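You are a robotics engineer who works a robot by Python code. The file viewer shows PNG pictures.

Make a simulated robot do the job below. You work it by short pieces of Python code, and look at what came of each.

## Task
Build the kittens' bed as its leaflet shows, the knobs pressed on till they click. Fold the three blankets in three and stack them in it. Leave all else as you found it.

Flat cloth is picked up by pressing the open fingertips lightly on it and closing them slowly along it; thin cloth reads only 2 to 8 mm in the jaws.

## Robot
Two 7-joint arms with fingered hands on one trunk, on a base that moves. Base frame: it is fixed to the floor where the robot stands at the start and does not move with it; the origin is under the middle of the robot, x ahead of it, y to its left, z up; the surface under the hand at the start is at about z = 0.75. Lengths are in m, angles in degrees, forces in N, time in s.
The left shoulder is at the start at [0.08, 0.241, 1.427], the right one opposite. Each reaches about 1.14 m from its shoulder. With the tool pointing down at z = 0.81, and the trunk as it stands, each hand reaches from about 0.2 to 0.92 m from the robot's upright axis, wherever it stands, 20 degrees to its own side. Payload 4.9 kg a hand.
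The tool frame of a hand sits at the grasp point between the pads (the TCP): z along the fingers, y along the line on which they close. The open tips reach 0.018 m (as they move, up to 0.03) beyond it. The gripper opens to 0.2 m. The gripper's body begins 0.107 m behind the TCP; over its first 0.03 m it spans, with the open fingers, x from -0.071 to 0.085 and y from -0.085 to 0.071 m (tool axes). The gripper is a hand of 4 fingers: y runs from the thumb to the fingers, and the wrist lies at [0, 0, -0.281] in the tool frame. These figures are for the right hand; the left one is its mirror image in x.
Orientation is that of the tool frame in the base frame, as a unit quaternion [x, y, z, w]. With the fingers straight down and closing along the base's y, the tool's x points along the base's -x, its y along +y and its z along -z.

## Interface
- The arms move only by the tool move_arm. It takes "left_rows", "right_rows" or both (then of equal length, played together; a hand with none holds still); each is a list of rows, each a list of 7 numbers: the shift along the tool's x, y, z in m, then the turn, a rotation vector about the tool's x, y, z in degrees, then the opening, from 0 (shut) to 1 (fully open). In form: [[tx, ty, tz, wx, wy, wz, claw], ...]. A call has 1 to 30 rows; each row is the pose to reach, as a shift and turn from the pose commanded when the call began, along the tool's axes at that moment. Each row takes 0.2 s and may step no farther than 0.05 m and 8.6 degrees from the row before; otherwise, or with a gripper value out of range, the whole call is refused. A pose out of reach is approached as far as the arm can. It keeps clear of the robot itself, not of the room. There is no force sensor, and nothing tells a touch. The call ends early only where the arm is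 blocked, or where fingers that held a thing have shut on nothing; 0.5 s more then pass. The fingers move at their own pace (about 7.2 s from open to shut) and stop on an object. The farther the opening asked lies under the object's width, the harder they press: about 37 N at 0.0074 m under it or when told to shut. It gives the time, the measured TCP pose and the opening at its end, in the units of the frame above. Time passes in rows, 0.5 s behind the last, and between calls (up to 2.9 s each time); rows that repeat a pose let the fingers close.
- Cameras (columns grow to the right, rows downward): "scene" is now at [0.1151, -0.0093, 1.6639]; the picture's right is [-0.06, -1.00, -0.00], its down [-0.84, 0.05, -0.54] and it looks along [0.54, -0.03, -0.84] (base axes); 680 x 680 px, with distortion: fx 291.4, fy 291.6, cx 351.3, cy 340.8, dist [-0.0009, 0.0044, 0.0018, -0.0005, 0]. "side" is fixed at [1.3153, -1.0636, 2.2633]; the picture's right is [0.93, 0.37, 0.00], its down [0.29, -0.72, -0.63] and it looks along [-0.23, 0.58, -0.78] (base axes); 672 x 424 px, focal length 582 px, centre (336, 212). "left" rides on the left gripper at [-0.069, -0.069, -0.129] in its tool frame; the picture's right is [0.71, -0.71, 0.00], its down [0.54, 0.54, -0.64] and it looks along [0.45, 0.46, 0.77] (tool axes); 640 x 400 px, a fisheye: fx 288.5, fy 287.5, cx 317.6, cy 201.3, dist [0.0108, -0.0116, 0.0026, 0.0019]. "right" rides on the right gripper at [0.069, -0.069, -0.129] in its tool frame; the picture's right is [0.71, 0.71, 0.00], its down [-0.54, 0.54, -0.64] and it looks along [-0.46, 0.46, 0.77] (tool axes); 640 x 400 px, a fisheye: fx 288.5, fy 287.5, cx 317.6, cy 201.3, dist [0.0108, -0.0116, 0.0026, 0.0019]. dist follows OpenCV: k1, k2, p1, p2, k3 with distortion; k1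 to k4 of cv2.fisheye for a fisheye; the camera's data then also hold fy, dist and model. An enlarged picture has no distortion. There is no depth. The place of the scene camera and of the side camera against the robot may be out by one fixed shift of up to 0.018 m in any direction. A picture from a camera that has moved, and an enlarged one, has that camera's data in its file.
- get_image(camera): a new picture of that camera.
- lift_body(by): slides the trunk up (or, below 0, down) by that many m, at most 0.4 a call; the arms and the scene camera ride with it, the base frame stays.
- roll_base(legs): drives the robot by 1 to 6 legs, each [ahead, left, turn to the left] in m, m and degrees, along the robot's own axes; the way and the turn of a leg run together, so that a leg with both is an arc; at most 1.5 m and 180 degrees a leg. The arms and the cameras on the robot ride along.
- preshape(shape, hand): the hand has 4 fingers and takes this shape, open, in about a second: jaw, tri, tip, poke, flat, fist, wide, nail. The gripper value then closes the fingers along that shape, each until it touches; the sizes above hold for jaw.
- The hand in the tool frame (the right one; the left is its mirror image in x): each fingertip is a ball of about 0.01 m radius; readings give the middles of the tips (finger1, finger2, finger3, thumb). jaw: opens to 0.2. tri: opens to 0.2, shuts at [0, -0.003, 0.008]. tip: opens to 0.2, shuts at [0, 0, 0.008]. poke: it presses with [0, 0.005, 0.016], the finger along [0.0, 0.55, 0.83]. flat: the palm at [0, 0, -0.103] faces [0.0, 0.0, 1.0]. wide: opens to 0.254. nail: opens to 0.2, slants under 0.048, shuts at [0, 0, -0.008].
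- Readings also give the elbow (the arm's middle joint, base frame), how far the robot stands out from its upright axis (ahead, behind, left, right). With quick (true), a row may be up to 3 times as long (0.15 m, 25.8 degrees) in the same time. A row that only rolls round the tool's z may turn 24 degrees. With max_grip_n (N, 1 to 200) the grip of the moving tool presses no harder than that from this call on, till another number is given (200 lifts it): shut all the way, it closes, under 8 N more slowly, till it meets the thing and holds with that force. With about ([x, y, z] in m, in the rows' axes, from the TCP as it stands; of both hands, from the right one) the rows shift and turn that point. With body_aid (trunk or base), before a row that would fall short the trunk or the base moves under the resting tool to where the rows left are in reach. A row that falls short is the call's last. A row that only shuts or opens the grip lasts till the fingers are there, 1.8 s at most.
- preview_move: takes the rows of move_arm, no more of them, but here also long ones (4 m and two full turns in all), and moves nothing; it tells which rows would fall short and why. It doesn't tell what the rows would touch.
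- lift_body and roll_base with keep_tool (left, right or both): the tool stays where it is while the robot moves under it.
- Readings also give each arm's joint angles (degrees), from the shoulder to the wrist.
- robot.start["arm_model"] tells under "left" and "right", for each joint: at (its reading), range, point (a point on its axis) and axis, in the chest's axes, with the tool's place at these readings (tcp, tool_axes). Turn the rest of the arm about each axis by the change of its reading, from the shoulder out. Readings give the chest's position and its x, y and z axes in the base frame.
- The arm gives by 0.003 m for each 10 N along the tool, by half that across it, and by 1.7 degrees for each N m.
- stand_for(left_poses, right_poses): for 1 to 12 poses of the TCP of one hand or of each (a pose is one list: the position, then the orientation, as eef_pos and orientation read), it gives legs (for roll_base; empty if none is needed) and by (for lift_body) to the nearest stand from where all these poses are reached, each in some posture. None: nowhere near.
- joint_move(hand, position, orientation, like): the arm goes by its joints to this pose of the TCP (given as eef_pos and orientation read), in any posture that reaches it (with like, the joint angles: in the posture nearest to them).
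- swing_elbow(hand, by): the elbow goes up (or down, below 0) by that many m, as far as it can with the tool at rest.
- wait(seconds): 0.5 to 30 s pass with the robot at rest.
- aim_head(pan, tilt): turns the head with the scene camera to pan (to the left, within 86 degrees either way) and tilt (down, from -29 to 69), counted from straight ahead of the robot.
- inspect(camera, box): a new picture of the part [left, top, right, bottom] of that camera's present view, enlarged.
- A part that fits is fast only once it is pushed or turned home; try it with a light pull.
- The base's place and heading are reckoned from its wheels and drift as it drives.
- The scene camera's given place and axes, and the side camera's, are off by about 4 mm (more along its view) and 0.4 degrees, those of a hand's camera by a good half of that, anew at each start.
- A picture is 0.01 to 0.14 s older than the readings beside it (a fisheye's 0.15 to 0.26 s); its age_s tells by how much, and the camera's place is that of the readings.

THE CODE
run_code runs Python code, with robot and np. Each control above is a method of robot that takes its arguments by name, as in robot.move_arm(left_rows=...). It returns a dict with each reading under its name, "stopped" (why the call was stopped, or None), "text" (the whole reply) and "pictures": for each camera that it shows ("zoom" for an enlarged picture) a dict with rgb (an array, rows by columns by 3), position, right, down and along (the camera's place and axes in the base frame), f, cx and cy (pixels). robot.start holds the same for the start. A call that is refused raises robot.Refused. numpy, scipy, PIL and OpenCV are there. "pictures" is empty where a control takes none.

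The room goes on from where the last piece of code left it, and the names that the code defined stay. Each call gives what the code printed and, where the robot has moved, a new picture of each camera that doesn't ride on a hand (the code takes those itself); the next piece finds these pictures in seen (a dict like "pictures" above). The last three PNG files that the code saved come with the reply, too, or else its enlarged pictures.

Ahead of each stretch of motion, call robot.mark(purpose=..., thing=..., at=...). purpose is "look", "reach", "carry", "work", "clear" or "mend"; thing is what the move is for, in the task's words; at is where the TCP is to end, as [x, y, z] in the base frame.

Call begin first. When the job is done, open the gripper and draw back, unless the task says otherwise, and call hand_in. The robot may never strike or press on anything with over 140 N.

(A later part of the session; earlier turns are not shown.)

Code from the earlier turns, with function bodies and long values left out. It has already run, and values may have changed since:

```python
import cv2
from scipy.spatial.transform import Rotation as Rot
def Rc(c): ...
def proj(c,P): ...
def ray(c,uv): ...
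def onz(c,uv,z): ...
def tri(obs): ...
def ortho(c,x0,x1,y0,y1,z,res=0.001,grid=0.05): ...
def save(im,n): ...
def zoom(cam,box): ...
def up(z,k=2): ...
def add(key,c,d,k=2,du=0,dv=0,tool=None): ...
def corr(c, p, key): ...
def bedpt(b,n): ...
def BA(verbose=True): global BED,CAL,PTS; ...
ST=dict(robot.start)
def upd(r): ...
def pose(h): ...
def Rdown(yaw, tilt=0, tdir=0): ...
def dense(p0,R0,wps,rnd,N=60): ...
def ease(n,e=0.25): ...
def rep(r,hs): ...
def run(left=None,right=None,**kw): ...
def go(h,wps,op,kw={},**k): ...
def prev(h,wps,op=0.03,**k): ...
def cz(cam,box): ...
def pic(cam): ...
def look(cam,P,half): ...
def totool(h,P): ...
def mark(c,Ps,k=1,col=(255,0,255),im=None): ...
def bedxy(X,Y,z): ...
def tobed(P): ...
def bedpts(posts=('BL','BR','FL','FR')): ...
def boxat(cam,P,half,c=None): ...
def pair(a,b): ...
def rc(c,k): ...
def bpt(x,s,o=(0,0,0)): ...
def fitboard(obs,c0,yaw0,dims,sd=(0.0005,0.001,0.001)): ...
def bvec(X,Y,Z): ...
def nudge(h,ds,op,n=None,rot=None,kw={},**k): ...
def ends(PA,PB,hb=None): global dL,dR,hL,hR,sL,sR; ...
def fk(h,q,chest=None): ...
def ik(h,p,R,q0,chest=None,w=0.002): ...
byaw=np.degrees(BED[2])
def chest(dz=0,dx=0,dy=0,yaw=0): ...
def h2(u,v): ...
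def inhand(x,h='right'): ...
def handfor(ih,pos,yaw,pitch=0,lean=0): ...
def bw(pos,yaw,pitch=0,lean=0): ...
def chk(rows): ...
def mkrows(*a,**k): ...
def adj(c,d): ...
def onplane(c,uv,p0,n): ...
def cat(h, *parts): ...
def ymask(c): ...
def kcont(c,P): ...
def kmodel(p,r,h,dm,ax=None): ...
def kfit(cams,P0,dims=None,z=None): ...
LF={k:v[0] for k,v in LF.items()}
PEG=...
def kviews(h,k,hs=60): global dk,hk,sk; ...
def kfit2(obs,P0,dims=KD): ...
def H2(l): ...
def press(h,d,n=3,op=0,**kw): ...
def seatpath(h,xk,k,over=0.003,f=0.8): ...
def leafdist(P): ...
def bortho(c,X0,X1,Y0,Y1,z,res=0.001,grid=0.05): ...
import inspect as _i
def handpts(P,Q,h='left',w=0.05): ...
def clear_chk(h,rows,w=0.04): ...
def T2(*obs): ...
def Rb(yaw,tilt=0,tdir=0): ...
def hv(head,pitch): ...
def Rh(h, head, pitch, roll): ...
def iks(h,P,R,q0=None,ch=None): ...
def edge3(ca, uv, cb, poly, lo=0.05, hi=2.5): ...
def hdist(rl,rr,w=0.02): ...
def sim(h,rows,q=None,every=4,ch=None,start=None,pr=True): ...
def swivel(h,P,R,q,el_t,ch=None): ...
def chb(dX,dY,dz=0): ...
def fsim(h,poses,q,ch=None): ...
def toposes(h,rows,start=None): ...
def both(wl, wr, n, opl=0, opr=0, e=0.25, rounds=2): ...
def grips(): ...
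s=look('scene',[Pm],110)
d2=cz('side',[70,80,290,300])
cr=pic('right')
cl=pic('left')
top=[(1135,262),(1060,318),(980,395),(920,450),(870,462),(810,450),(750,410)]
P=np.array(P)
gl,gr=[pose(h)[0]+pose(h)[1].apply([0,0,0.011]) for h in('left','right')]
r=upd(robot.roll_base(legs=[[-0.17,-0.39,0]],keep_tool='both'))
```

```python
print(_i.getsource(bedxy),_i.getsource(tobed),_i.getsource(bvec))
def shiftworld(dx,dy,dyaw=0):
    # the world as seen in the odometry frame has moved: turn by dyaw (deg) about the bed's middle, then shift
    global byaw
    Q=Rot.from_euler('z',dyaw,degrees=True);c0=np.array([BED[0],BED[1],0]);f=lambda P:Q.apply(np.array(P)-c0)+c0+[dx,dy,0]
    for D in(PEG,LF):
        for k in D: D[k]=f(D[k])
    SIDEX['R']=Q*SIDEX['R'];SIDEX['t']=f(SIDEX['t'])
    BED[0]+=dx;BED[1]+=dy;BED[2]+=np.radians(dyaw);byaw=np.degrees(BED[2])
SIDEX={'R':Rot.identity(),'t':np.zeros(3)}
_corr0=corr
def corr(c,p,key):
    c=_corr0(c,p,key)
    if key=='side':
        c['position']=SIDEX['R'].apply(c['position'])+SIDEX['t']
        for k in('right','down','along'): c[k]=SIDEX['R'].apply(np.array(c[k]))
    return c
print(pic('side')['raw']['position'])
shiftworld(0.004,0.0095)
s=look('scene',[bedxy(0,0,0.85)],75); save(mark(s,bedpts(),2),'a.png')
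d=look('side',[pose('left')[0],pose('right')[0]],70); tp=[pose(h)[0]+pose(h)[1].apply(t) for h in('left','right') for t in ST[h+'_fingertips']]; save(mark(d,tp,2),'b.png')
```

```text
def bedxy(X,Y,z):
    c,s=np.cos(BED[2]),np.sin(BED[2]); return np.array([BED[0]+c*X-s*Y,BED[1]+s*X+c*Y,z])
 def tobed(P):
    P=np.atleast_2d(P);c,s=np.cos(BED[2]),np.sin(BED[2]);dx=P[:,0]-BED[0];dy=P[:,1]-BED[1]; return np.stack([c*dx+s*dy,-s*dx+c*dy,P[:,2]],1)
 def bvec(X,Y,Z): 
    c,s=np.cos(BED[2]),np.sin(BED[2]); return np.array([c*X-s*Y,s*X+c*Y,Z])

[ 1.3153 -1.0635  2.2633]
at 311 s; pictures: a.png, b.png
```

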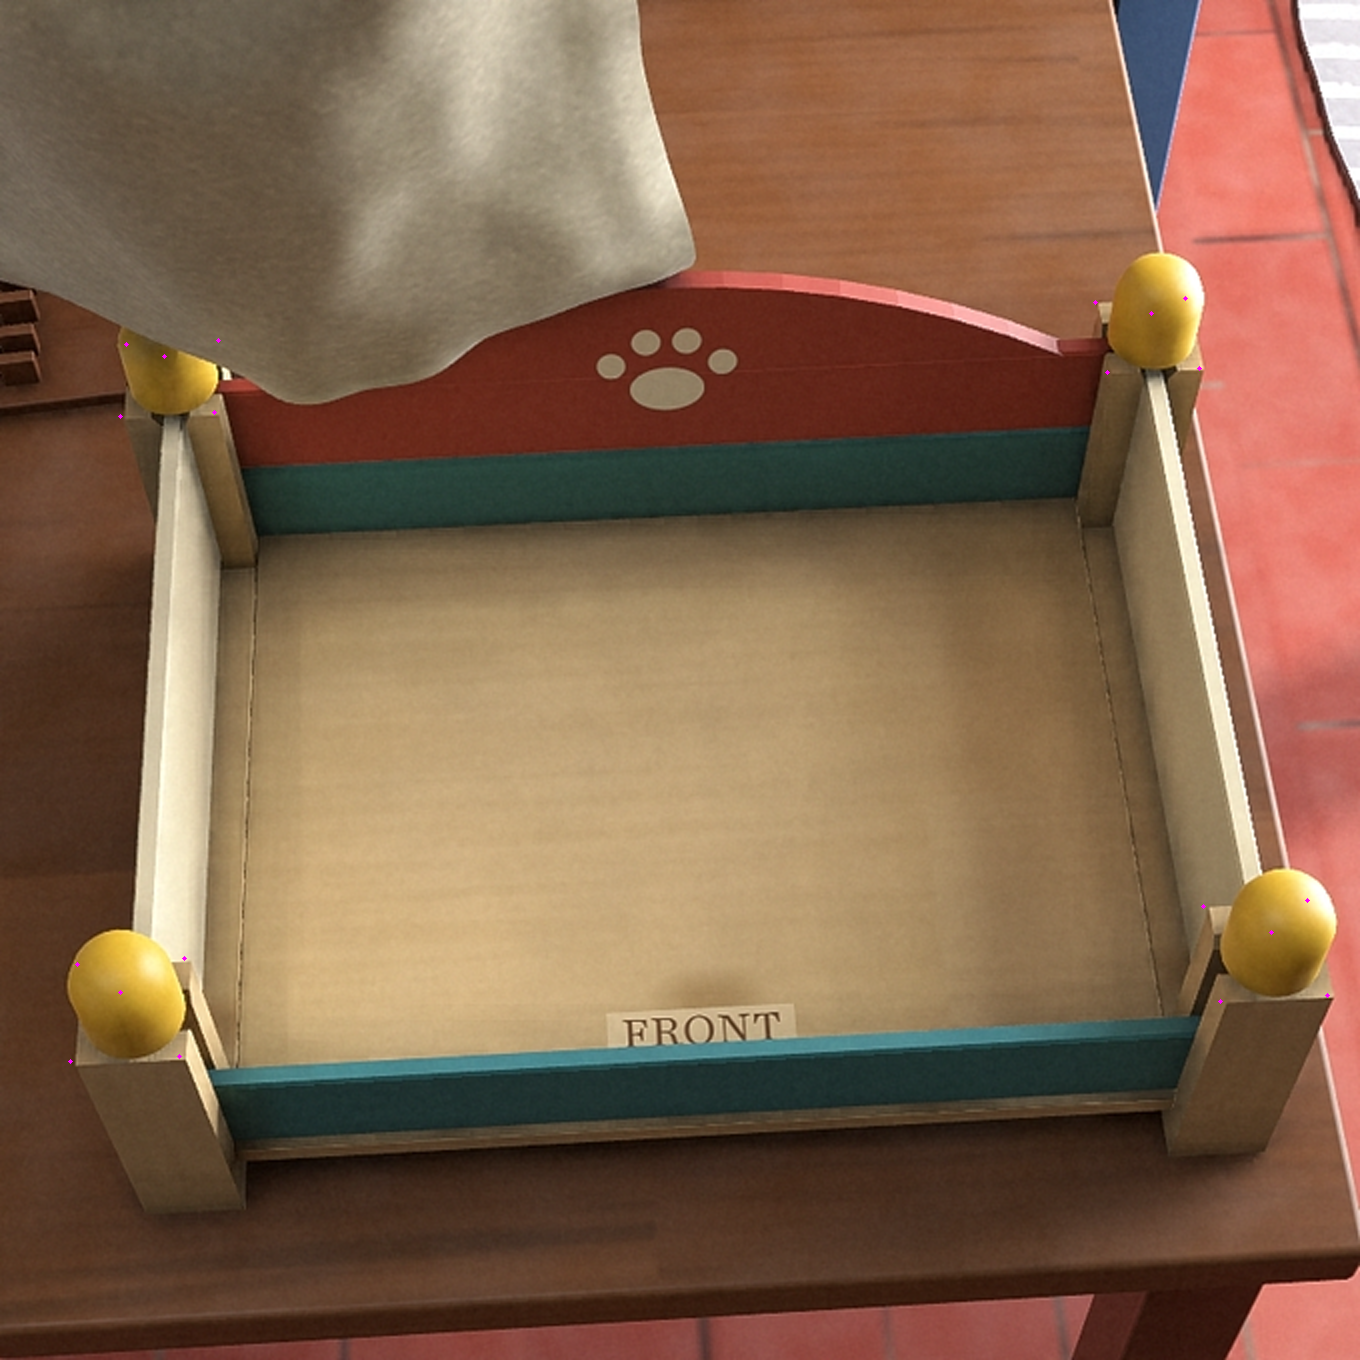

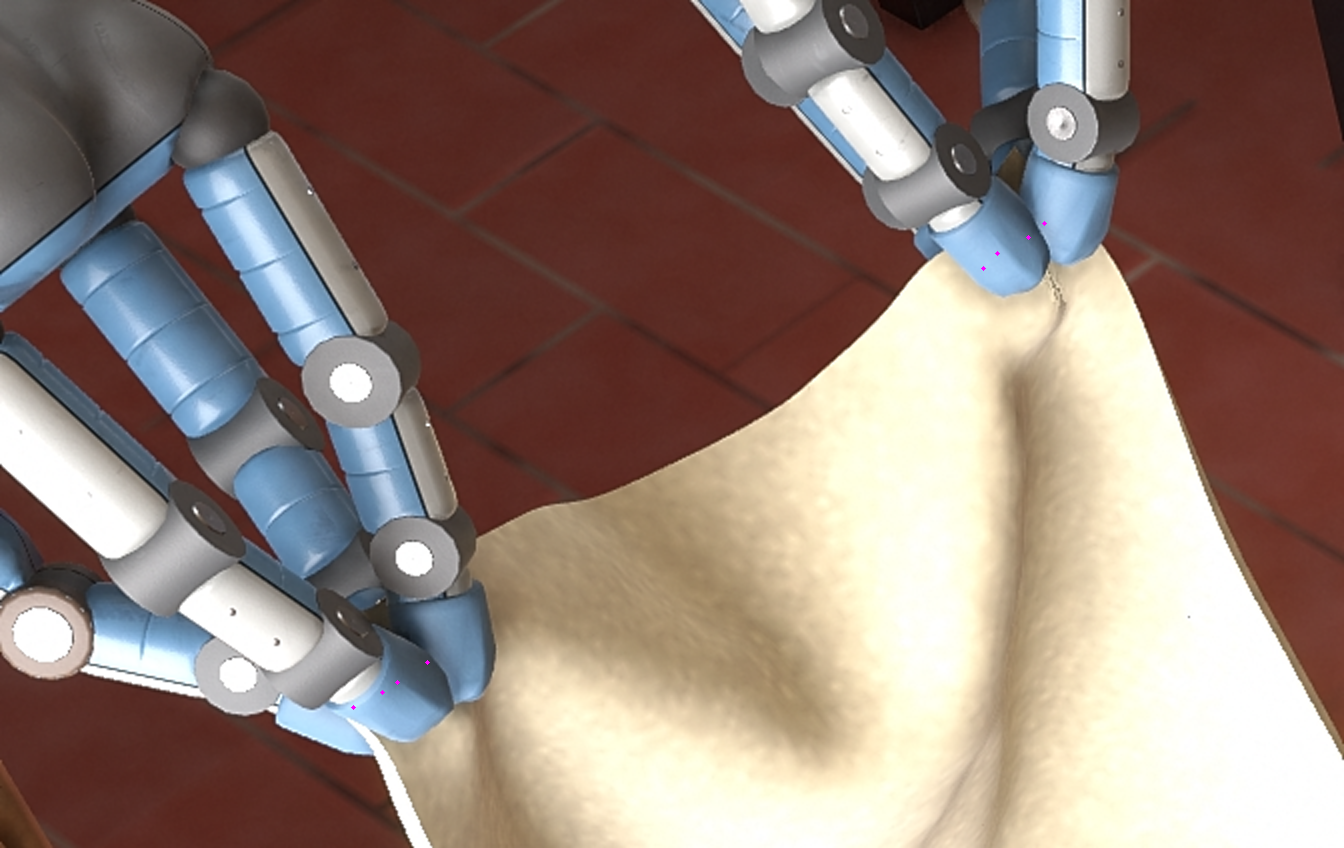

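```python
shiftworld(-0.0005,-0.002); SIDEX['t']=SIDEX['t']-[0.002,0.001,0]
print(tobed(pose('left')[0]),tobed(pose('right')[0]),tobed(np.array(ST['chest position'])))
for dX,dz in [(-0.13,0),(-0.13,0.1),(-0.17,0.05)]:
    ch=chb(dX,-0.03,dz);print(dX,dz)
    for h,sg in(('left',1),('right',-1)):
        q=ST[h+'_joint angles']
        for X,z,pt,hd in [(-0.175,1.36,-55,8),(-0.175,1.21,-55,5),(0.11,0.96,-55,0),(-0.02,0.80,-66,0),(-0.175,0.815,-20,8),(-0.05,0.95,-90,0),(0.08,0.82,-120,0)]:
            q,e=ik(h,bedxy(X,sg*0.12,z),Rh(h,-sg*hd,pt,180),q,ch);print('  ',h[0],X,z,q,e)
```

```text
[[0.06908152 0.2269982  1.3444    ]] [[0.07022971 0.03212488 1.345     ]] [[-0.63781941  0.03314032  1.4457    ]]
-0.13 0
   l -0.175 1.36 [  40.   81.  -61.  136.   68. -111.   28.] 0.0
   l -0.175 1.21 [  46.   71.  -82.  140.   48. -104.   31.] 0.0
   l 0.11 0.96 [ 32.  63. -91.  82.  33. -65.  15.] 0.0
   l -0.02 0.8 [  37.   53. -101.   85.   31.  -65.   17.] 0.0
   l -0.175 0.815 [  53.   52. -145.  103.  -46.  -71.   70.] 0.0
   l -0.05 0.95 [ 32.  61. -85.  85.  61. -92.   6.] 0.0
   l 0.08 0.82 [ -2.  66. -74.  11.  76. -86. -32.] 9.78
   r -0.175 1.36 [ 50.  98. -70. 137.  75. -91.  33.] 0.0
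   r -0.175 1.21 [ 50.  88. -90. 140.  54. -89.  41.] 0.0
   r 0.11 0.96 [  32.   73. -103.   83.   40.  -58.   24.] 0.0
   r -0.02 0.8 [  35.   63. -112.   85.   38.  -58.   27.] 0.0
   r -0.175 0.815 [  49.   55. -147.  103.  -44.  -74.   75.] 0.0
   r -0.05 0.95 [ 33.  62. -86.  86.  62. -91.   6.] 0.0
   r 0.08 0.82 [ -2.  66. -75.  11.  76. -86. -33.] 9.67
-0.13 0.1
   l -0.175 1.36 [  43.   69.  -71.  140.   53. -109.   24.] 0.0
   l -0.175 1.21 [ 51.  61. -94. 138.  32. -99.  26.] 0.0
   l 0.11 0.96 [ 29.  57. -93.  72.  28. -57.  15.] 0.0
   l -0.02 0.8 [  32.   47. -101.   70.   28.  -55.   15.] 0.0
   l -0.175 0.815 [  45.   46. -147.   85.  -49.  -70.   83.] 0.0
   l -0.05 0.95 [ 30.  56. -88.  77.  57. -84.   3.] 0.0
   l 0.08 0.82 [ -2.  62. -86.  11.  86. -75. -32.] 12.93
   r -0.175 1.36 [ 51.  93. -84. 140.  62. -86.  37.] 0.0
   r -0.175 1.21 [  50.   82. -104.  138.   39.  -84.   43.] 0.0
   r 0.11 0.96 [  28.   67. -108.   73.   36.  -50.   27.] 0.0
   r -0.02 0.8 [  30.   57. -115.   70.   36.  -48.   27.] 0.0
   r -0.175 0.815 [  48.   46. -147.   85.  -51.  -68.   83.] 0.0
   r -0.05 0.95 [ 32.  56. -89.  77.  57. -84.   2.] 0.0
   r 0.08 0.82 [ -1.  61. -84.  11.  83. -76. -33.] 12.83
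-0.17 0.05
   l -0.175 1.36 [  41.   75.  -66.  133.   58. -108.   22.] 0.0
   l -0.175 1.21 [ 47.  65. -86. 133.  40. -99.  24.] 0.0
   l 0.11 0.96 [ 26.  60. -88.  69.  33. -58.  10.] 0.0
   l -0.02 0.8 [ 30.  50. -96.  70.  32. -58.  11.] 0.0
   l -0.175 0.815 [  50.   48. -141.   91.  -48.  -65.   75.] 0.0
   l -0.05 0.95 [ 26.  59. -82.  72.  58. -88.  -0.] 0.0
   l 0.08 0.82 [ -2.  64. -76.  11.  76. -79. -32.] 13.92
   r -0.175 1.36 [ 50.  95. -78. 133.  68. -86.  31.] 0.0
   r -0.175 1.21 [ 49.  85. -96. 134.  47. -84.  38.] 0.0
   r 0.11 0.96 [  26.   70. -103.   69.   42.  -51.   19.] 0.0
   r -0.02 0.8 [  29.   60. -110.   70.   41.  -51.   22.] 0.0
   r -0.175 0.815 [  44.   53. -145.   91.  -44.  -69.   81.] 0.0
   r -0.05 0.95 [ 28.  61. -85.  73.  61. -86.  -0.] 0.0
   r 0.08 0.82 [ -1.  64. -77.  11.  77. -79. -33.] 13.81
at 311 s; pictures: none, as the robot has not moved
```

```python
YL,YR=0.123,-0.113
wl=[(bedxy(0.05,0.21,1.372),Rh('left',-16,-50,180)),(bedxy(-0.03,YL+0.03,1.35),Rh('left',-6,-55,180))]
wr=[(bedxy(0.05,0.0,1.372),Rh('right',8,-51,180)),(bedxy(-0.03,YR+0.03,1.35),Rh('right',0,-55,180))]
rl,rr=both(wl,wr,12,e=0.4)
robot.mark(purpose='carry',thing='cream blanket',at=[float(x) for x in bedxy(-0.16,YL,1.35)])
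r=run(left=rl,right=rr)
r=upd(robot.roll_base(legs=[[-0.13,-0.03,0]])); rep(r,['left','right']); print(tobed(pose('left')[0]),tobed(pose('right')[0]))
grips()
```

```text
step 0.019 2.1
step 0.022 1.7
hands gap 0.068 tcp dist 0.196 0.236 0.236
left err 0.0 [  45.   79.  -61.  131.   63. -104.   15.] [  40.   80.  -62.  134.   65. -111.   28.]
right err 0.0 [ 41. 100. -75. 128.  70. -92.  38.] [ 46.  99. -73. 134.  73. -94.  42.]
t 314.9 stopped None
left [ 0.4323 -0.2549  1.3503] yaw -161.90 z [ 0.531 -0.208 -0.821] w 0.0 J [46.3, 93.4, -69.6, 134.9, 71.9, -96.8, 34.0] el [0.35, 0.202, 1.487]
right [ 0.3693 -0.4821  1.3488] yaw -54.46 z [ 0.553 -0.148 -0.82 ] w 0.0 J [46.0, 99.1, -72.9, 134.7, 73.3, -94.9, 42.6] el [0.069, -0.826, 1.529]
t 316.9 stopped None
left [ 0.2974 -0.2507  1.3511] yaw -162.05 z [ 0.533 -0.208 -0.82 ] w 0.0 J [46.3, 93.4, -69.7, 134.9, 71.8, -96.7, 34.0] el [0.218, 0.206, 1.487]
right [ 0.2344 -0.4782  1.3497] yaw -54.44 z [ 0.556 -0.15  -0.817] w 0.0 J [46.0, 99.2, -73.0, 134.8, 73.0, -94.9, 42.7] el [-0.065, -0.822, 1.529]
[[-0.16133743  0.11757093  1.3511    ]] [[-0.16221676 -0.11848939  1.3497    ]]
at 318 s; pictures: scene, side, g.png
```

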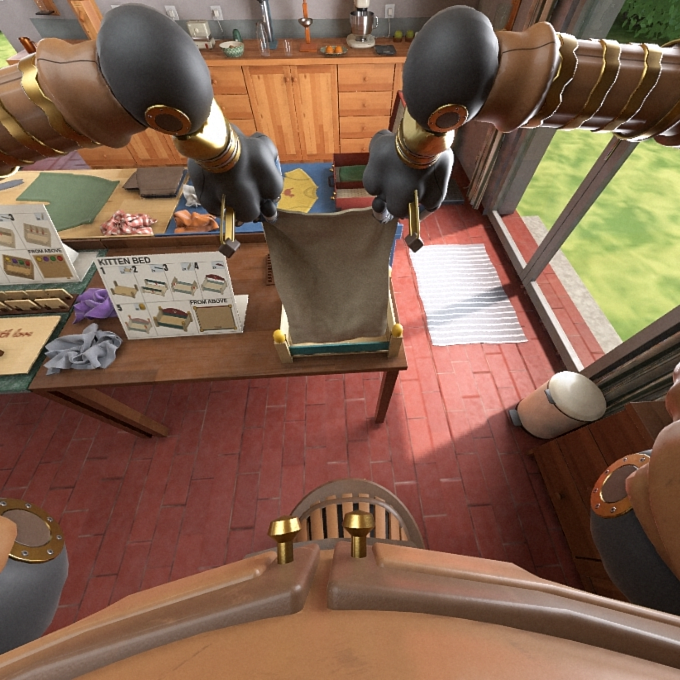

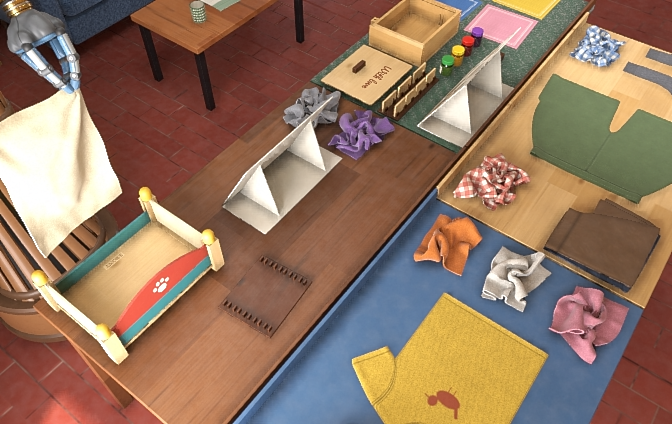

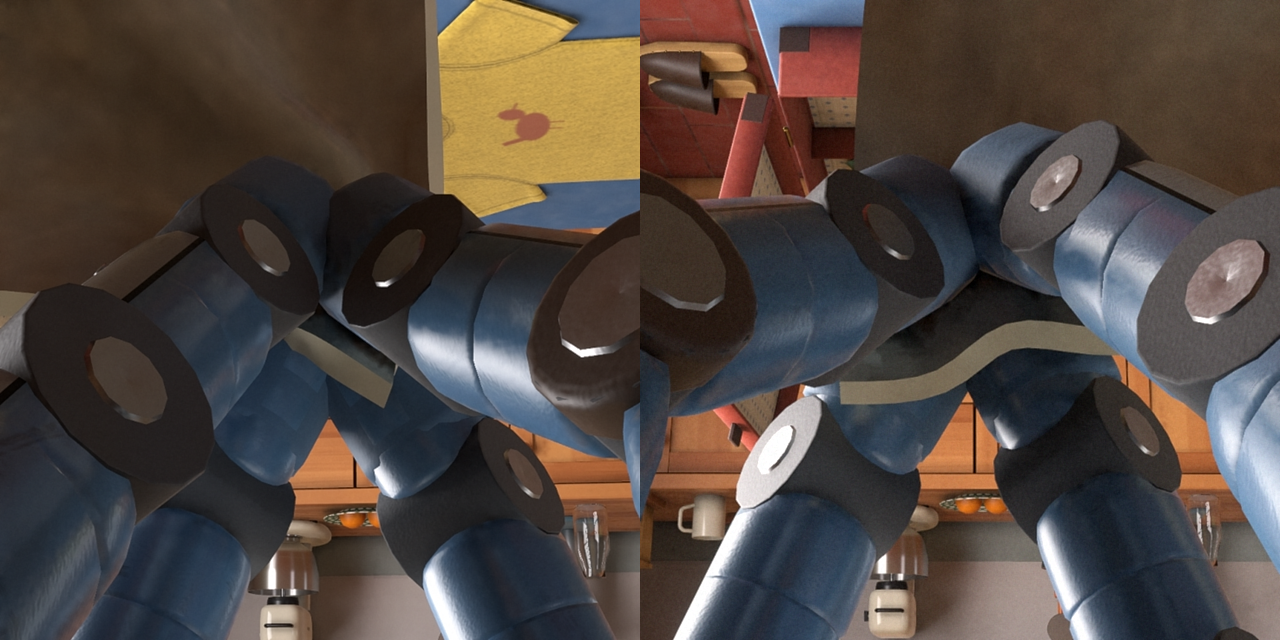

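```python
s=look('scene',[bedxy(-0.08,0,0.95)],95); save(mark(s,bedpts(),2),'a.png')
d=look('side',[bedxy(-0.12,0,1.1)],170); tp=[pose(h)[0]+pose(h)[1].apply(t) for h in('left','right') for t in ST[h+'_fingertips']]; save(mark(d,tp+list(bedpts()),2),'b.png')
```

```text
at 322 s; pictures: a.png, b.png
```

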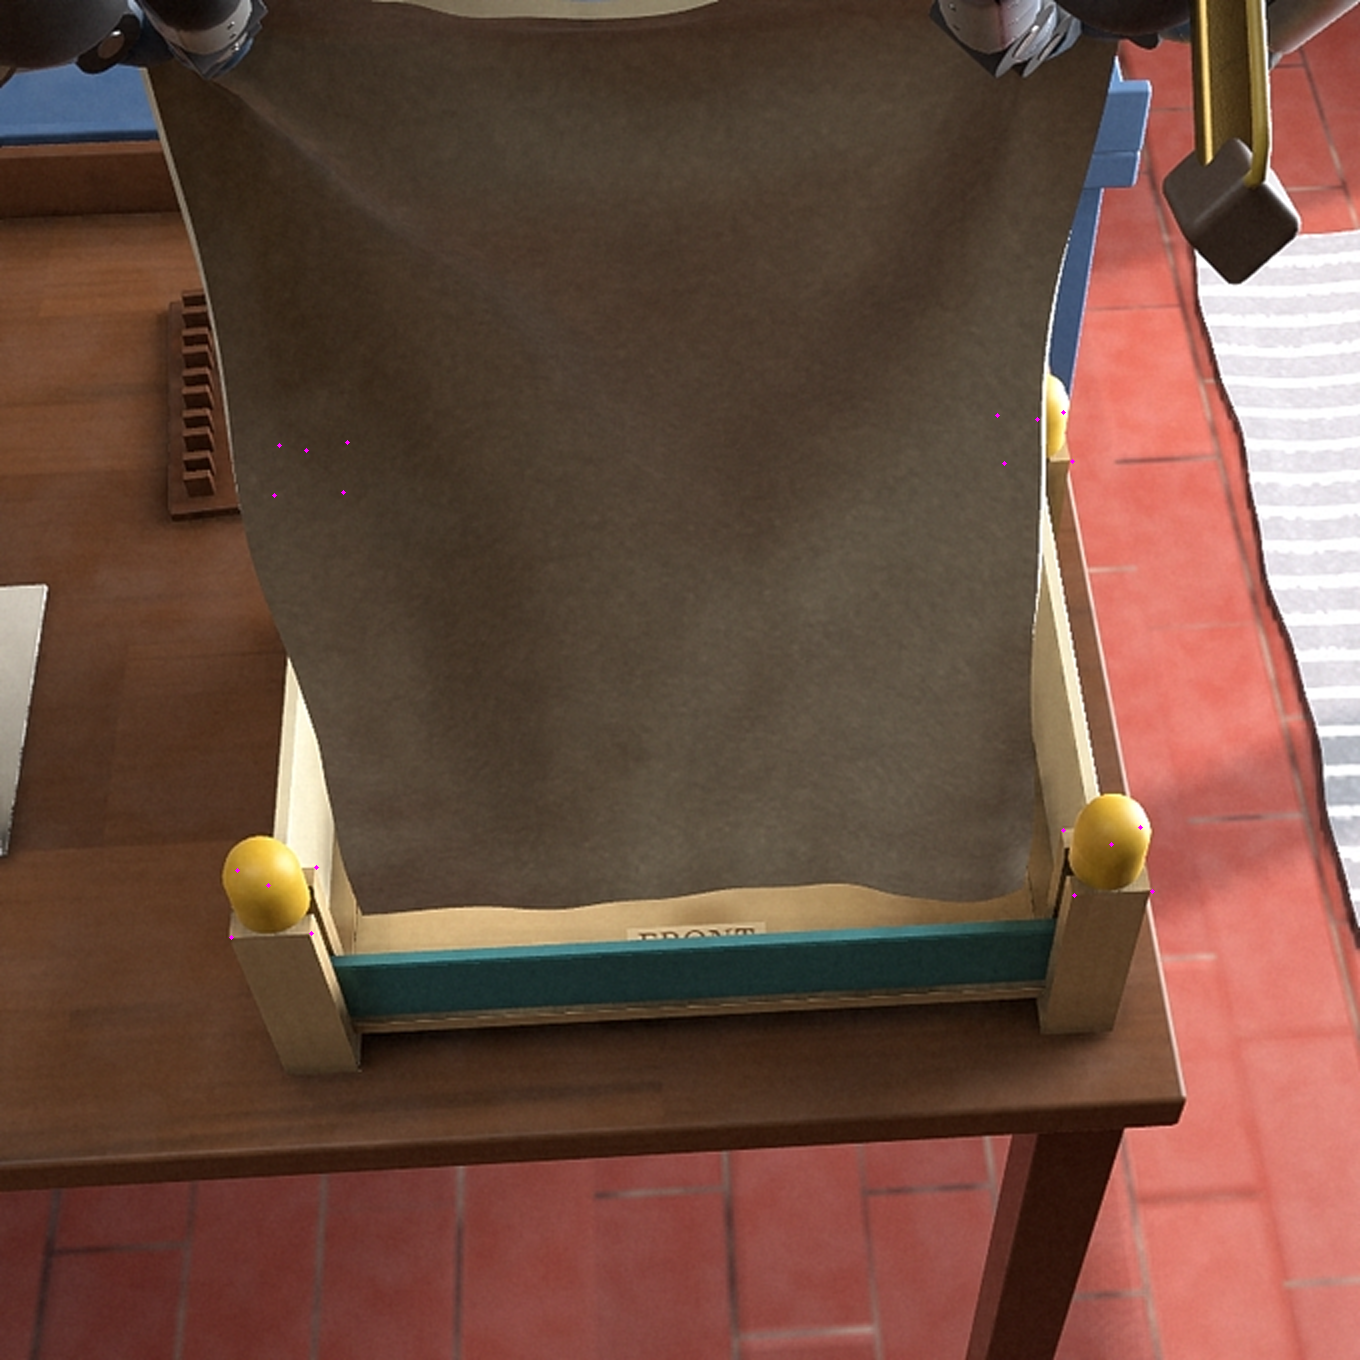

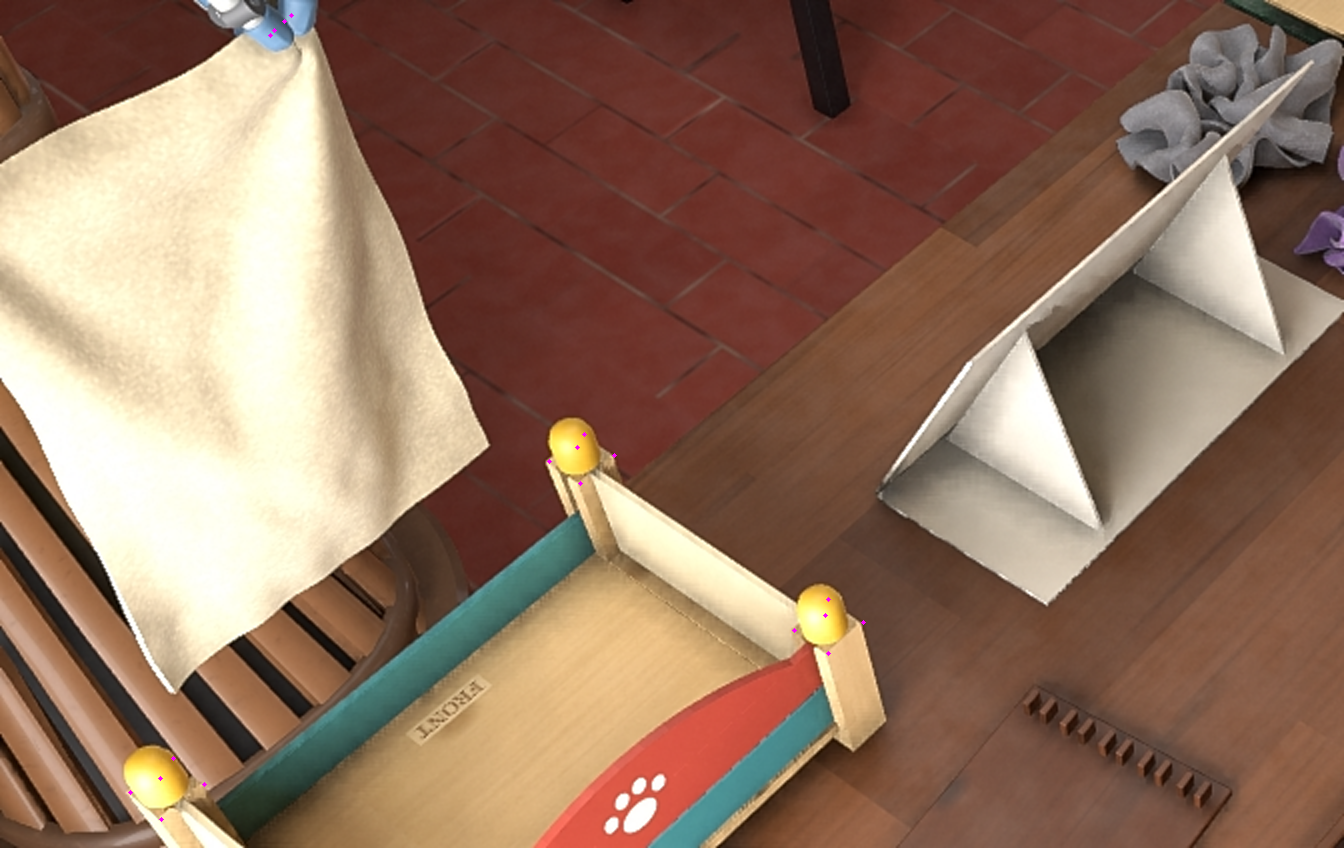

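```python
s=look('scene',[bedxy(-0.14,0,0.9)],75); d=look('side',[bedxy(-0.14,0,0.9)],105)
save(up(s,2),'a.png');save(up(d,2),'b.png')
```

```text
at 323 s; pictures: a.png, b.png
```

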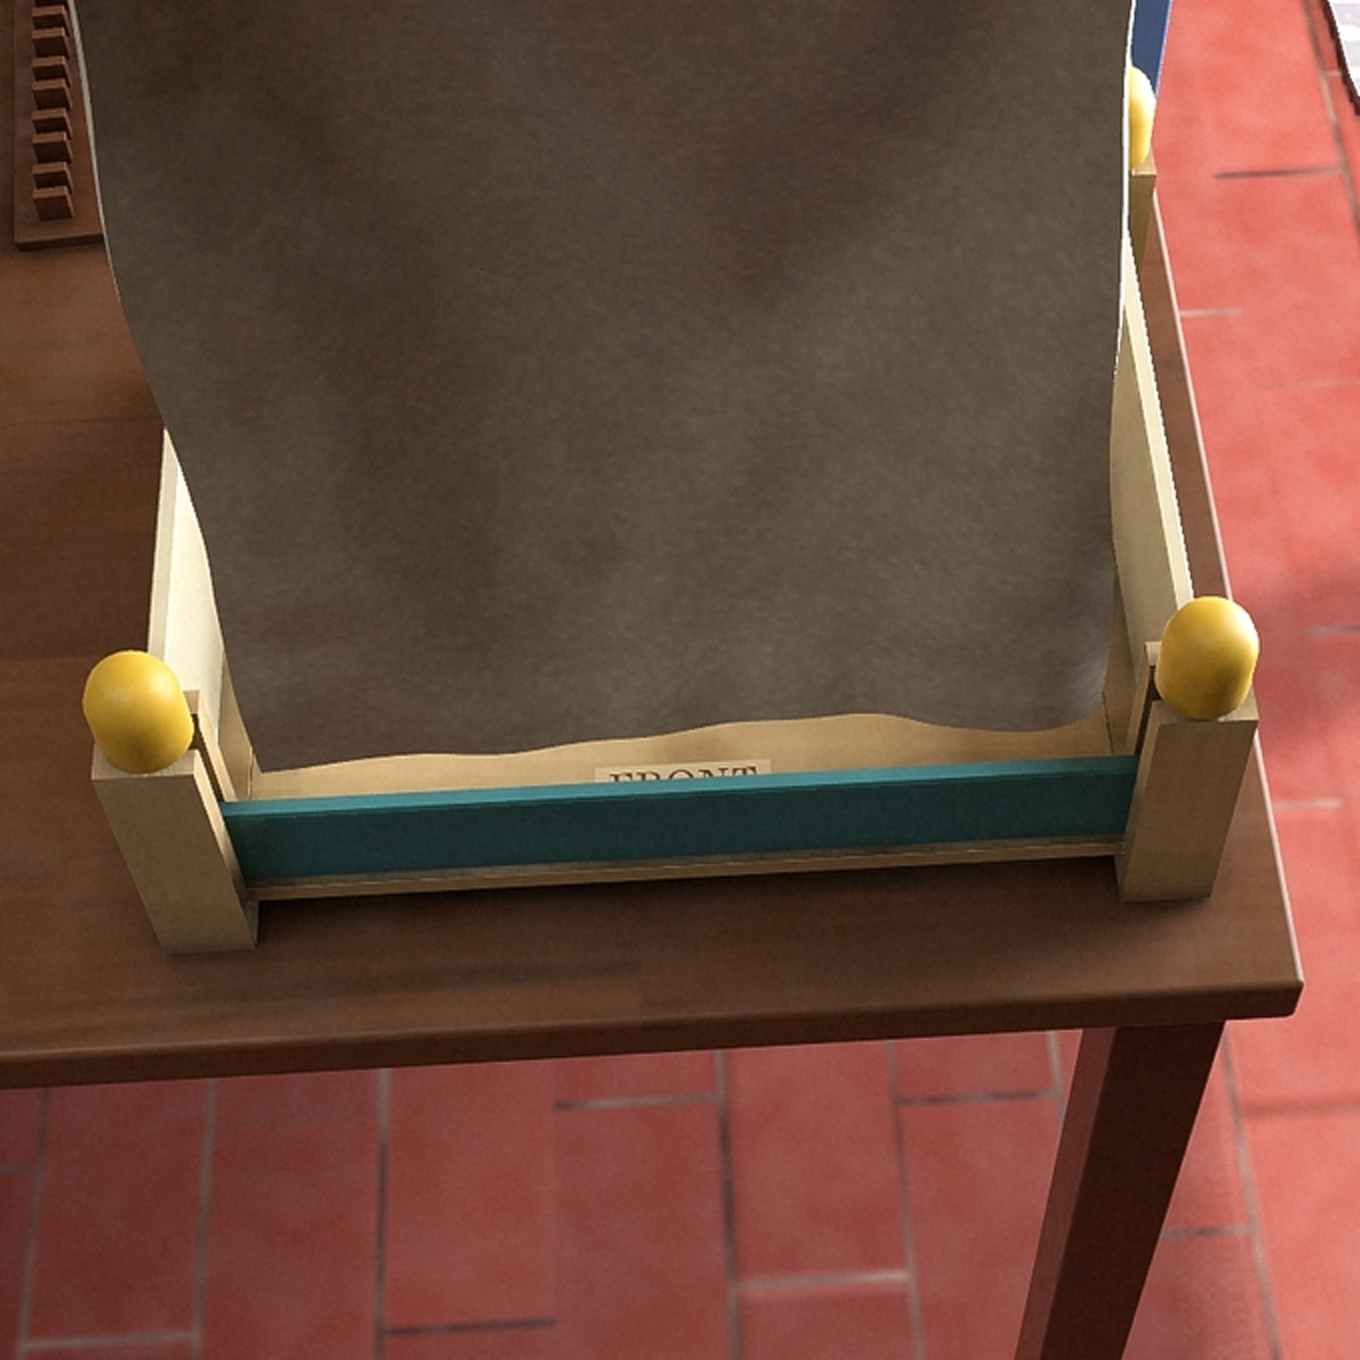

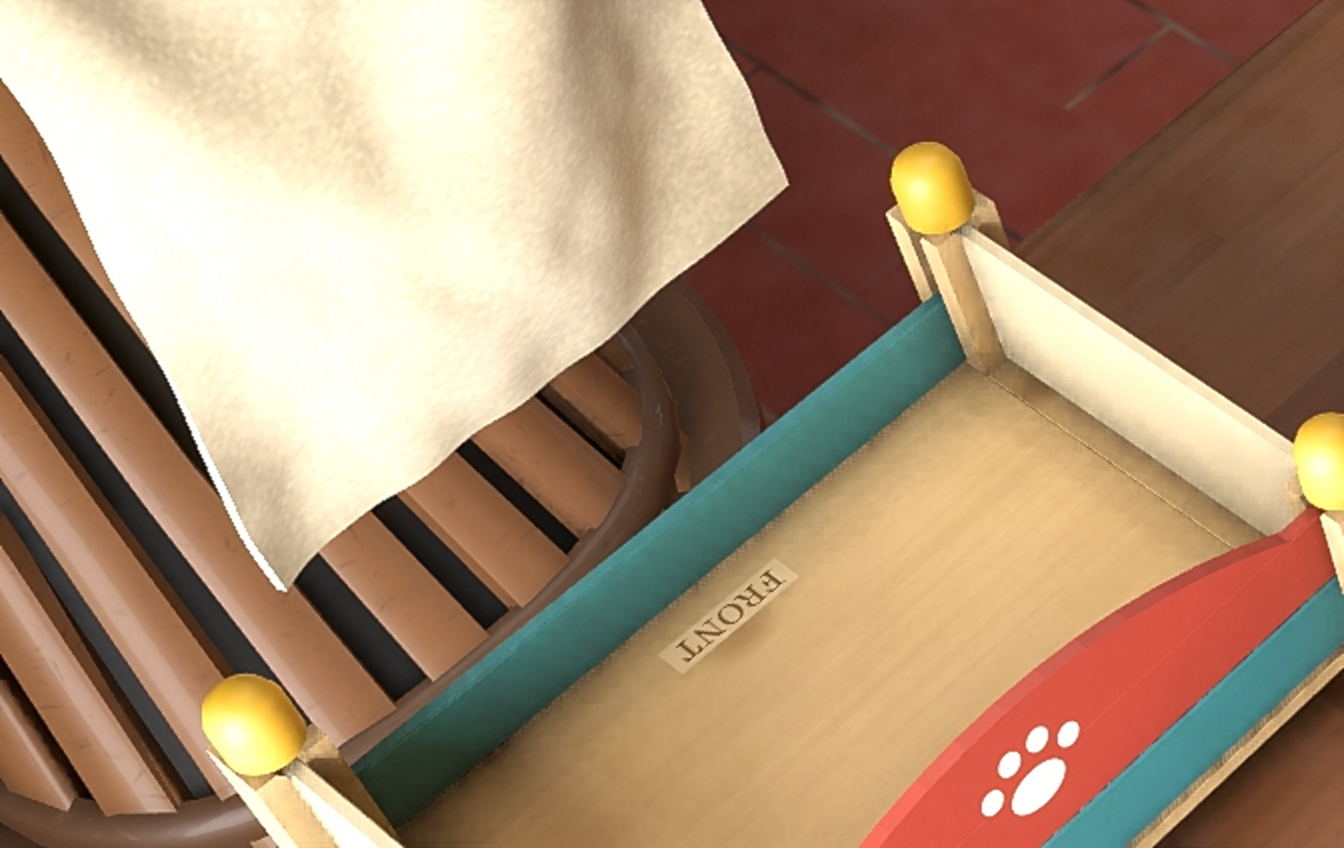

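```python
A=T2((s,(260,772)),(d,(789,184)));B=T2((s,(1100,708)),(d,(284,589)))
poly=[(789,184),(700,255),(640,310),(590,352),(540,392),(470,438),(400,492),(330,540),(284,589)]
P=np.array([A]+[edge3(s,u,d,poly,0.7,1.2) for u in [(400,756),(520,752),(660,732),(780,720),(870,713),(980,731),(1050,729)]]+[B]); print(np.linalg.norm(np.diff(P,axis=0),axis=1).sum())
```

```text
[[-0.1758  0.1421  0.9106]] [array([ 1., -0.]), array([ 0., -1.])]
[[-0.1674 -0.1448  0.912 ]] [array([-1., -1.]), array([-1., -0.])]
[-0.173  0.095  0.912] 0.2
[-0.172  0.055  0.909] 0.5
[-0.168  0.007  0.911] 0.3
[-0.167 -0.035  0.914] 0.7
[-0.167 -0.066  0.916] 0.6
[-0.174 -0.103  0.911] 0.5
[-0.173 -0.127  0.91 ] 0.6
0.2895881605092947
at 323 s; pictures: none, as the robot has not moved
```

```python
class Strip:
    def __init__(s,Lf,P,pitch,c=0.03,mu=0.7,t=0.004,stack=None,ds=0.005):
        s.N=int(round(Lf/ds));s.ds=Lf/s.N;s.c=c;s.mu=mu;s.t=t;s.P=np.array(P,float);s.a=np.radians(pitch);s.th=np.full(s.N,-np.pi/2);s.k=60.;s.stack=stack
        s.boxes=[(-0.135,0.135,0.76,0.778,0.001),(-0.139,-0.131,0.76,0.823,0.002),(-0.195,0.5,0.6,0.746,0.002),(0.131,0.139,0.76,0.912,0.002)]+([(stack[0],stack[1],0.76,stack[2],0.006)] if stack else [])
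        s.T=np.tril(np.ones((s.N,s.N)));D=np.eye(s.N)-np.eye(s.N,k=-1);s.D=D;s.KB=c**3/s.ds*D.T@D;s.x=s.pos(s.th);s.step(P,pitch)
    def pos(s,th): return s.P+s.ds*np.cumsum(np.stack([np.cos(th),np.sin(th)],1),0)
    def cont(s,x):
        I=[];Jn=[];Nn=[];Dd=[];W=[]
        for x0,x1,z0,z1,r in s.boxes:
            q=np.stack([np.clip(x[:,0],x0+r,x1-r),np.clip(x[:,1],z0+r,z1-r)],1);v=x-q;dd=np.linalg.norm(v,axis=1)+1e-12;pen=r+s.t/2-dd
            for i in np.where(pen>0)[0]: I.append(i);Jn.append(-1);Nn.append(v[i]/dd[i] if dd[i]>1e-9 else np.array([0,1.]));Dd.append(pen[i]);W.append(0)
        A=x[:-1];e=x[1:]-A;v=x[:,None]-A[None];u=np.clip((v*e).sum(2)/s.ds**2,0,1);v=v-u[...,None]*e;dd=np.linalg.norm(v,axis=2)
        ii,jj=np.indices(dd.shape);dd[np.abs(ii-jj-0.5)<3]=1;j=dd.argmin(1);i=np.arange(s.N);dm=dd[i,j]
        for i in np.where(dm<s.t)[0]: I.append(i);Jn.append(j[i]);Nn.append(v[i,j[i]]/(dm[i]+1e-12));Dd.append(s.t-dm[i]);W.append(u[i,j[i]])
        C=np.zeros((len(I),s.N))
        for m,(i,j,w) in enumerate(zip(I,Jn,W)):
            C[m,i]=1
            if j>=0: C[m,j]-=1-w;C[m,j+1]-=w
        return C,np.array(Nn).reshape(-1,2),np.array(Dd)
    def step(s,P,pitch):
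        x0=s.x;C0,n0,d0=s.cont(x0);t0=np.stack([-n0[:,1],n0[:,0]],1);F=s.mu*s.k*d0;eps=2e-5;vis=s.ds*8
        s.P=np.array(P,float);s.a=np.radians(pitch);b=np.zeros(s.N);b[0]=s.a;th=s.th
        def En(th):
            x=s.pos(th);C,n,d=s.cont(x);u=((C0@(x-x0))*t0).sum(1)
            return s.ds*x[:,1].sum()+0.5*s.c**3/s.ds*((s.D@th-b)**2).sum()+0.5*s.k*(d**2).sum()+(F*np.sqrt(u*u+eps**2)).sum()+0.5*vis*((x-x0)**2).sum(),x,C,n,d,u
        E,x,C,n,d,u=En(th)
        for it in range(25):
            Jx=s.T*(-s.ds*np.sin(th));Jz=s.T*(s.ds*np.cos(th));Jc=n[:,:1]*(C@Jx)+n[:,1:]*(C@Jz);Jt=t0[:,:1]*(C0@Jx)+t0[:,1:]*(C0@Jz);w=F/np.sqrt(u*u+eps**2)
            g=s.ds*Jz.sum(0)+s.c**3/s.ds*s.D.T@(s.D@th-b)-s.k*Jc.T@d+Jt.T@(w*u)+vis*(Jx.T@(x-x0)[:,0]+Jz.T@(x-x0)[:,1])
            H=s.KB+s.k*Jc.T@Jc+Jt.T@(w[:,None]*Jt)+vis*(Jx.T@Jx+Jz.T@Jz)+np.diag(np.maximum(0,-np.sin(th))*s.ds**2*np.arange(s.N,0,-1)*0.5+1e-6)
            dt=-np.linalg.solve(H,g);mv=np.abs(np.hypot(Jx@dt,Jz@dt)).max();al=min(1,0.001/mv)
            for k in range(8):
                r=En(th+al*dt)
                if r[0]<E:break
                al*=0.4
            else:break
            th=th+al*dt;dE=E-r[0];E,x,C,n,d,u=r
            if mv<1e-5:break
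        s.th=th;s.x=x
    def goto(s,P,pitch=None,st=0.001):
        P0,a0=s.P.copy(),np.degrees(s.a);pitch=a0 if pitch is None else pitch;n=max(1,int(max(np.linalg.norm(P-P0)/st,abs(pitch-a0)/1.5)))
        for i in range(n): s.step(P0+(np.array(P)-P0)*(i+1)/n,a0+(pitch-a0)*(i+1)/n)
    def over(s):
        i=np.where(s.x[:,0]<-0.135)[0];return (s.N-i[0])*s.ds if len(i) else 0
def drawS(shapes,name,boxes):
    im=np.full((760,900,3),255,np.uint8);f=lambda p:(int((p[0]+0.26)*1800),int((1.14-p[1])*1800))
    for b in boxes: cv2.rectangle(im,f((b[0],b[2])),f((b[1],b[3])),(190,190,190),-1)
    for k,x in enumerate(shapes): cv2.polylines(im,[np.array([f(p) for p in x])],False,[(200,0,0),(0,150,0),(0,0,220),(200,120,0),(150,0,150),(0,150,150),(0,0,0)][k%7],2)
    save(im,name)
import time
t0=time.time();S=Strip(0.44,(-0.165,1.21),-58);sh=[]
for P,pt in [((-0.16,1.21),-58),((-0.07,1.195),-58),((-0.01,1.14),-58),((0.05,1.05),-58),((0.11,0.96),-58),((0.09,0.90),-58),((0.02,0.85),-62),((-0.03,0.80),-66)]:
    S.goto(P,pt,0.0015);sh.append(np.vstack([S.P,S.x]));print(P,round(S.over(),3),S.x[-1].round(3),S.x[:,0].max().round(3))
drawS(sh,'a.png',S.boxes);print(time.time()-t0)
```

```text
(-0.16, 1.21) 0.44 [-0.162  0.77 ] -0.157
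(-0.07, 1.195) 0.075 [-0.148  0.764] -0.068
(-0.01, 1.14) 0.07 [-0.163  0.764] -0.008
(0.05, 1.05) 0.075 [-0.168  0.763] 0.052
(0.11, 0.96) 0.075 [-0.172  0.766] 0.112
(0.09, 0.9) 0.075 [-0.172  0.767] 0.113
(0.02, 0.85) 0.075 [-0.172  0.767] 0.106
(-0.03, 0.8) 0.075 [-0.172  0.767] 0.084
2.5876195430755615
at 323 s; pictures: a.png
```

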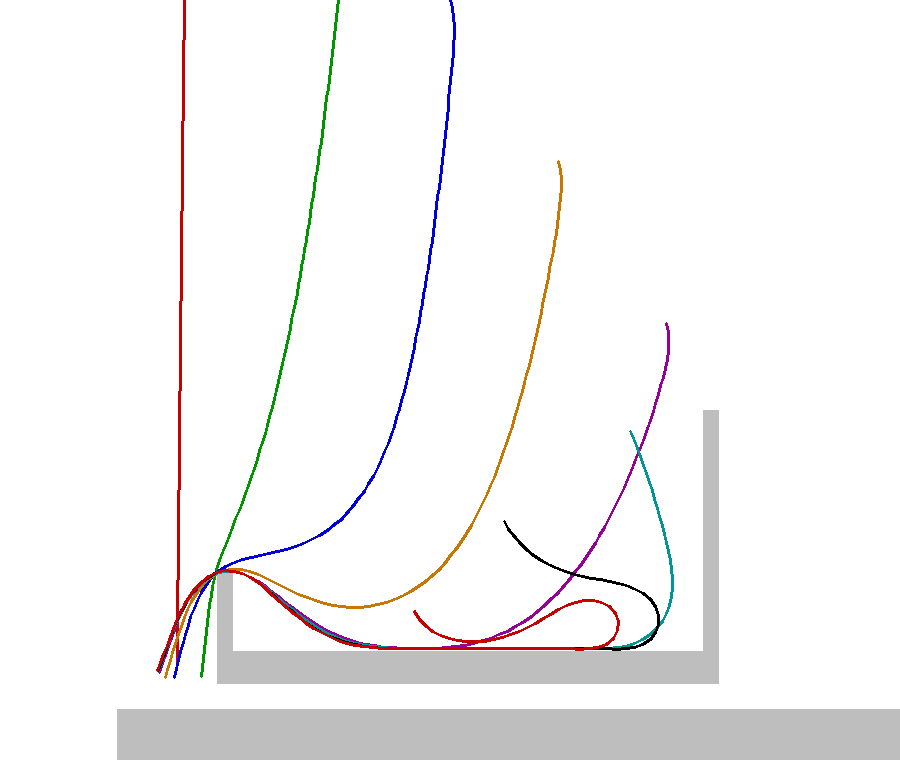

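```python
def Xs(S,s_): return np.interp(s_,(np.arange(S.N)*S.ds),S.x[::-1,0])
def apex(S): i=S.x[:,0].argmax(); return round((S.N-1-i)*S.ds,3),S.x[i,0].round(3)
path=[((-0.16,1.232),-58),((-0.075,1.215),-58),((-0.02,1.155),-58),((0.04,1.06),-58),((0.105,0.965),-58),((0.09,0.90),-58),((0.03,0.855),-62),((-0.025,0.802),-66)]
sh=[]
for c_ in [0.02,0.03,0.04]:
    for mu in [0.4,0.7,1.1]:
        S=Strip(0.44,(-0.165,1.232),-58,c_,mu)
        for P,pt in path: S.goto(P,pt,0.002)
        sh.append(np.vstack([S.P,S.x]));print(c_,mu,'over',round(S.over(),3),S.x[-1].round(3),'apex',apex(S),'X(.15)',Xs(S,0.15).round(3))
drawS(sh,'a.png',S.boxes)
```

```text
0.02 0.4 over 0.065 [-0.155  0.768] apex (np.float64(0.31), np.float64(0.091)) X(.15) -0.064
0.02 0.7 over 0.05 [-0.161  0.785] apex (np.float64(0.305), np.float64(0.098)) X(.15) -0.05
0.02 1.1 over 0.05 [-0.161  0.789] apex (np.float64(0.3), np.float64(0.1)) X(.15) -0.047
0.03 0.4 over 0.065 [-0.175  0.776] apex (np.float64(0.31), np.float64(0.088)) X(.15) -0.063
0.03 0.7 over 0.05 [-0.179  0.805] apex (np.float64(0.3), np.float64(0.096)) X(.15) -0.048
0.03 1.1 over 0.045 [-0.178  0.813] apex (np.float64(0.3), np.float64(0.098)) X(.15) -0.045
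0.04 0.4 over 0.065 [-0.193  0.798] apex (np.float64(0.305), np.float64(0.087)) X(.15) -0.06
0.04 0.7 over 0.04 [-0.168  0.844] apex (np.float64(0.295), np.float64(0.098)) X(.15) -0.037
0.04 1.1 over 0.045 [-0.176  0.838] apex (np.float64(0.295), np.float64(0.096)) X(.15) -0.041
at 323 s; pictures: a.png
```

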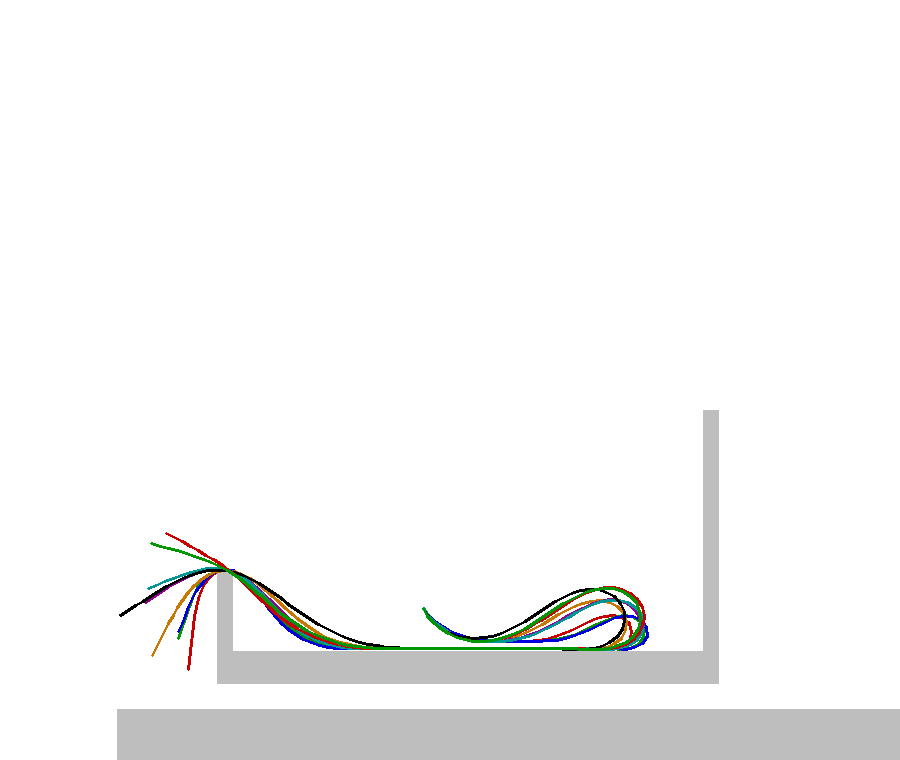

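```python
YL,YR=0.1195,-0.1185
def lay(pts,n,hl=0,hr=0,e=0.25,rounds=2,op=0,go_=True,pre=None):
    wl=[(bedxy(X,YL,z),Rh('left',hl,pt,180)) for X,z,pt in pts];wr=[(bedxy(X,YR,z),Rh('right',hr,pt,180)) for X,z,pt in pts]
    rl,rr=both(wl,wr,n,op,op,e=e,rounds=rounds)
    if go_: r=run(left=rl,right=rr);print(tobed(pose('left')[0]).round(4),tobed(pose('right')[0]).round(4))
    return rl,rr
def views(hs=70,hd=110):
    global s,d
    s=look('scene',[bedxy(-0.04,0,0.82)],hs); d=look('side',[bedxy(-0.04,0,0.83)],hd); save(up(s,2),'a.png');save(up(d,2),'b.png')
robot.mark(purpose='work',thing='fold cream blanket',at=[float(x) for x in bedxy(-0.025,YL,0.802)])
lay([(-0.162,1.232,-57),(-0.075,1.212,-57),(-0.02,1.152,-58),(0.04,1.06,-58)],26,hl=-4,rounds=1.2)
views()
```

```text
step 0.02 0.5
step 0.02 0.4
hands gap 0.077 tcp dist 0.236 0.238 0.238
left err 0.0 [ 44.  84. -87. 122.  55. -86.  29.] [ 38.  76. -96. 100.  46. -71.  20.]
right err 0.0 [ 44.  89. -91. 122.  57. -83.  36.] [  37.   80. -100.  100.   48.  -70.   27.]
t 329.0 stopped None
left [ 0.4942 -0.3019  1.0591] yaw -159.09 z [ 0.5   -0.176 -0.848] w 0.0 J [39.0, 75.9, -96.1, 101.6, 45.9, -71.6, 20.1] el [0.229, 0.146, 1.333]
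right [ 0.4317 -0.5321  1.0603] yaw -55.63 z [ 0.51  -0.143 -0.848] w 0.0 J [37.2, 80.5, -99.9, 101.3, 47.4, -70.9, 28.2] el [-0.01, -0.779, 1.365]
[[0.042  0.12   1.0591]] [[ 0.0423 -0.1185  1.0603]]
at 329 s; pictures: scene, side, a.png, b.png
```

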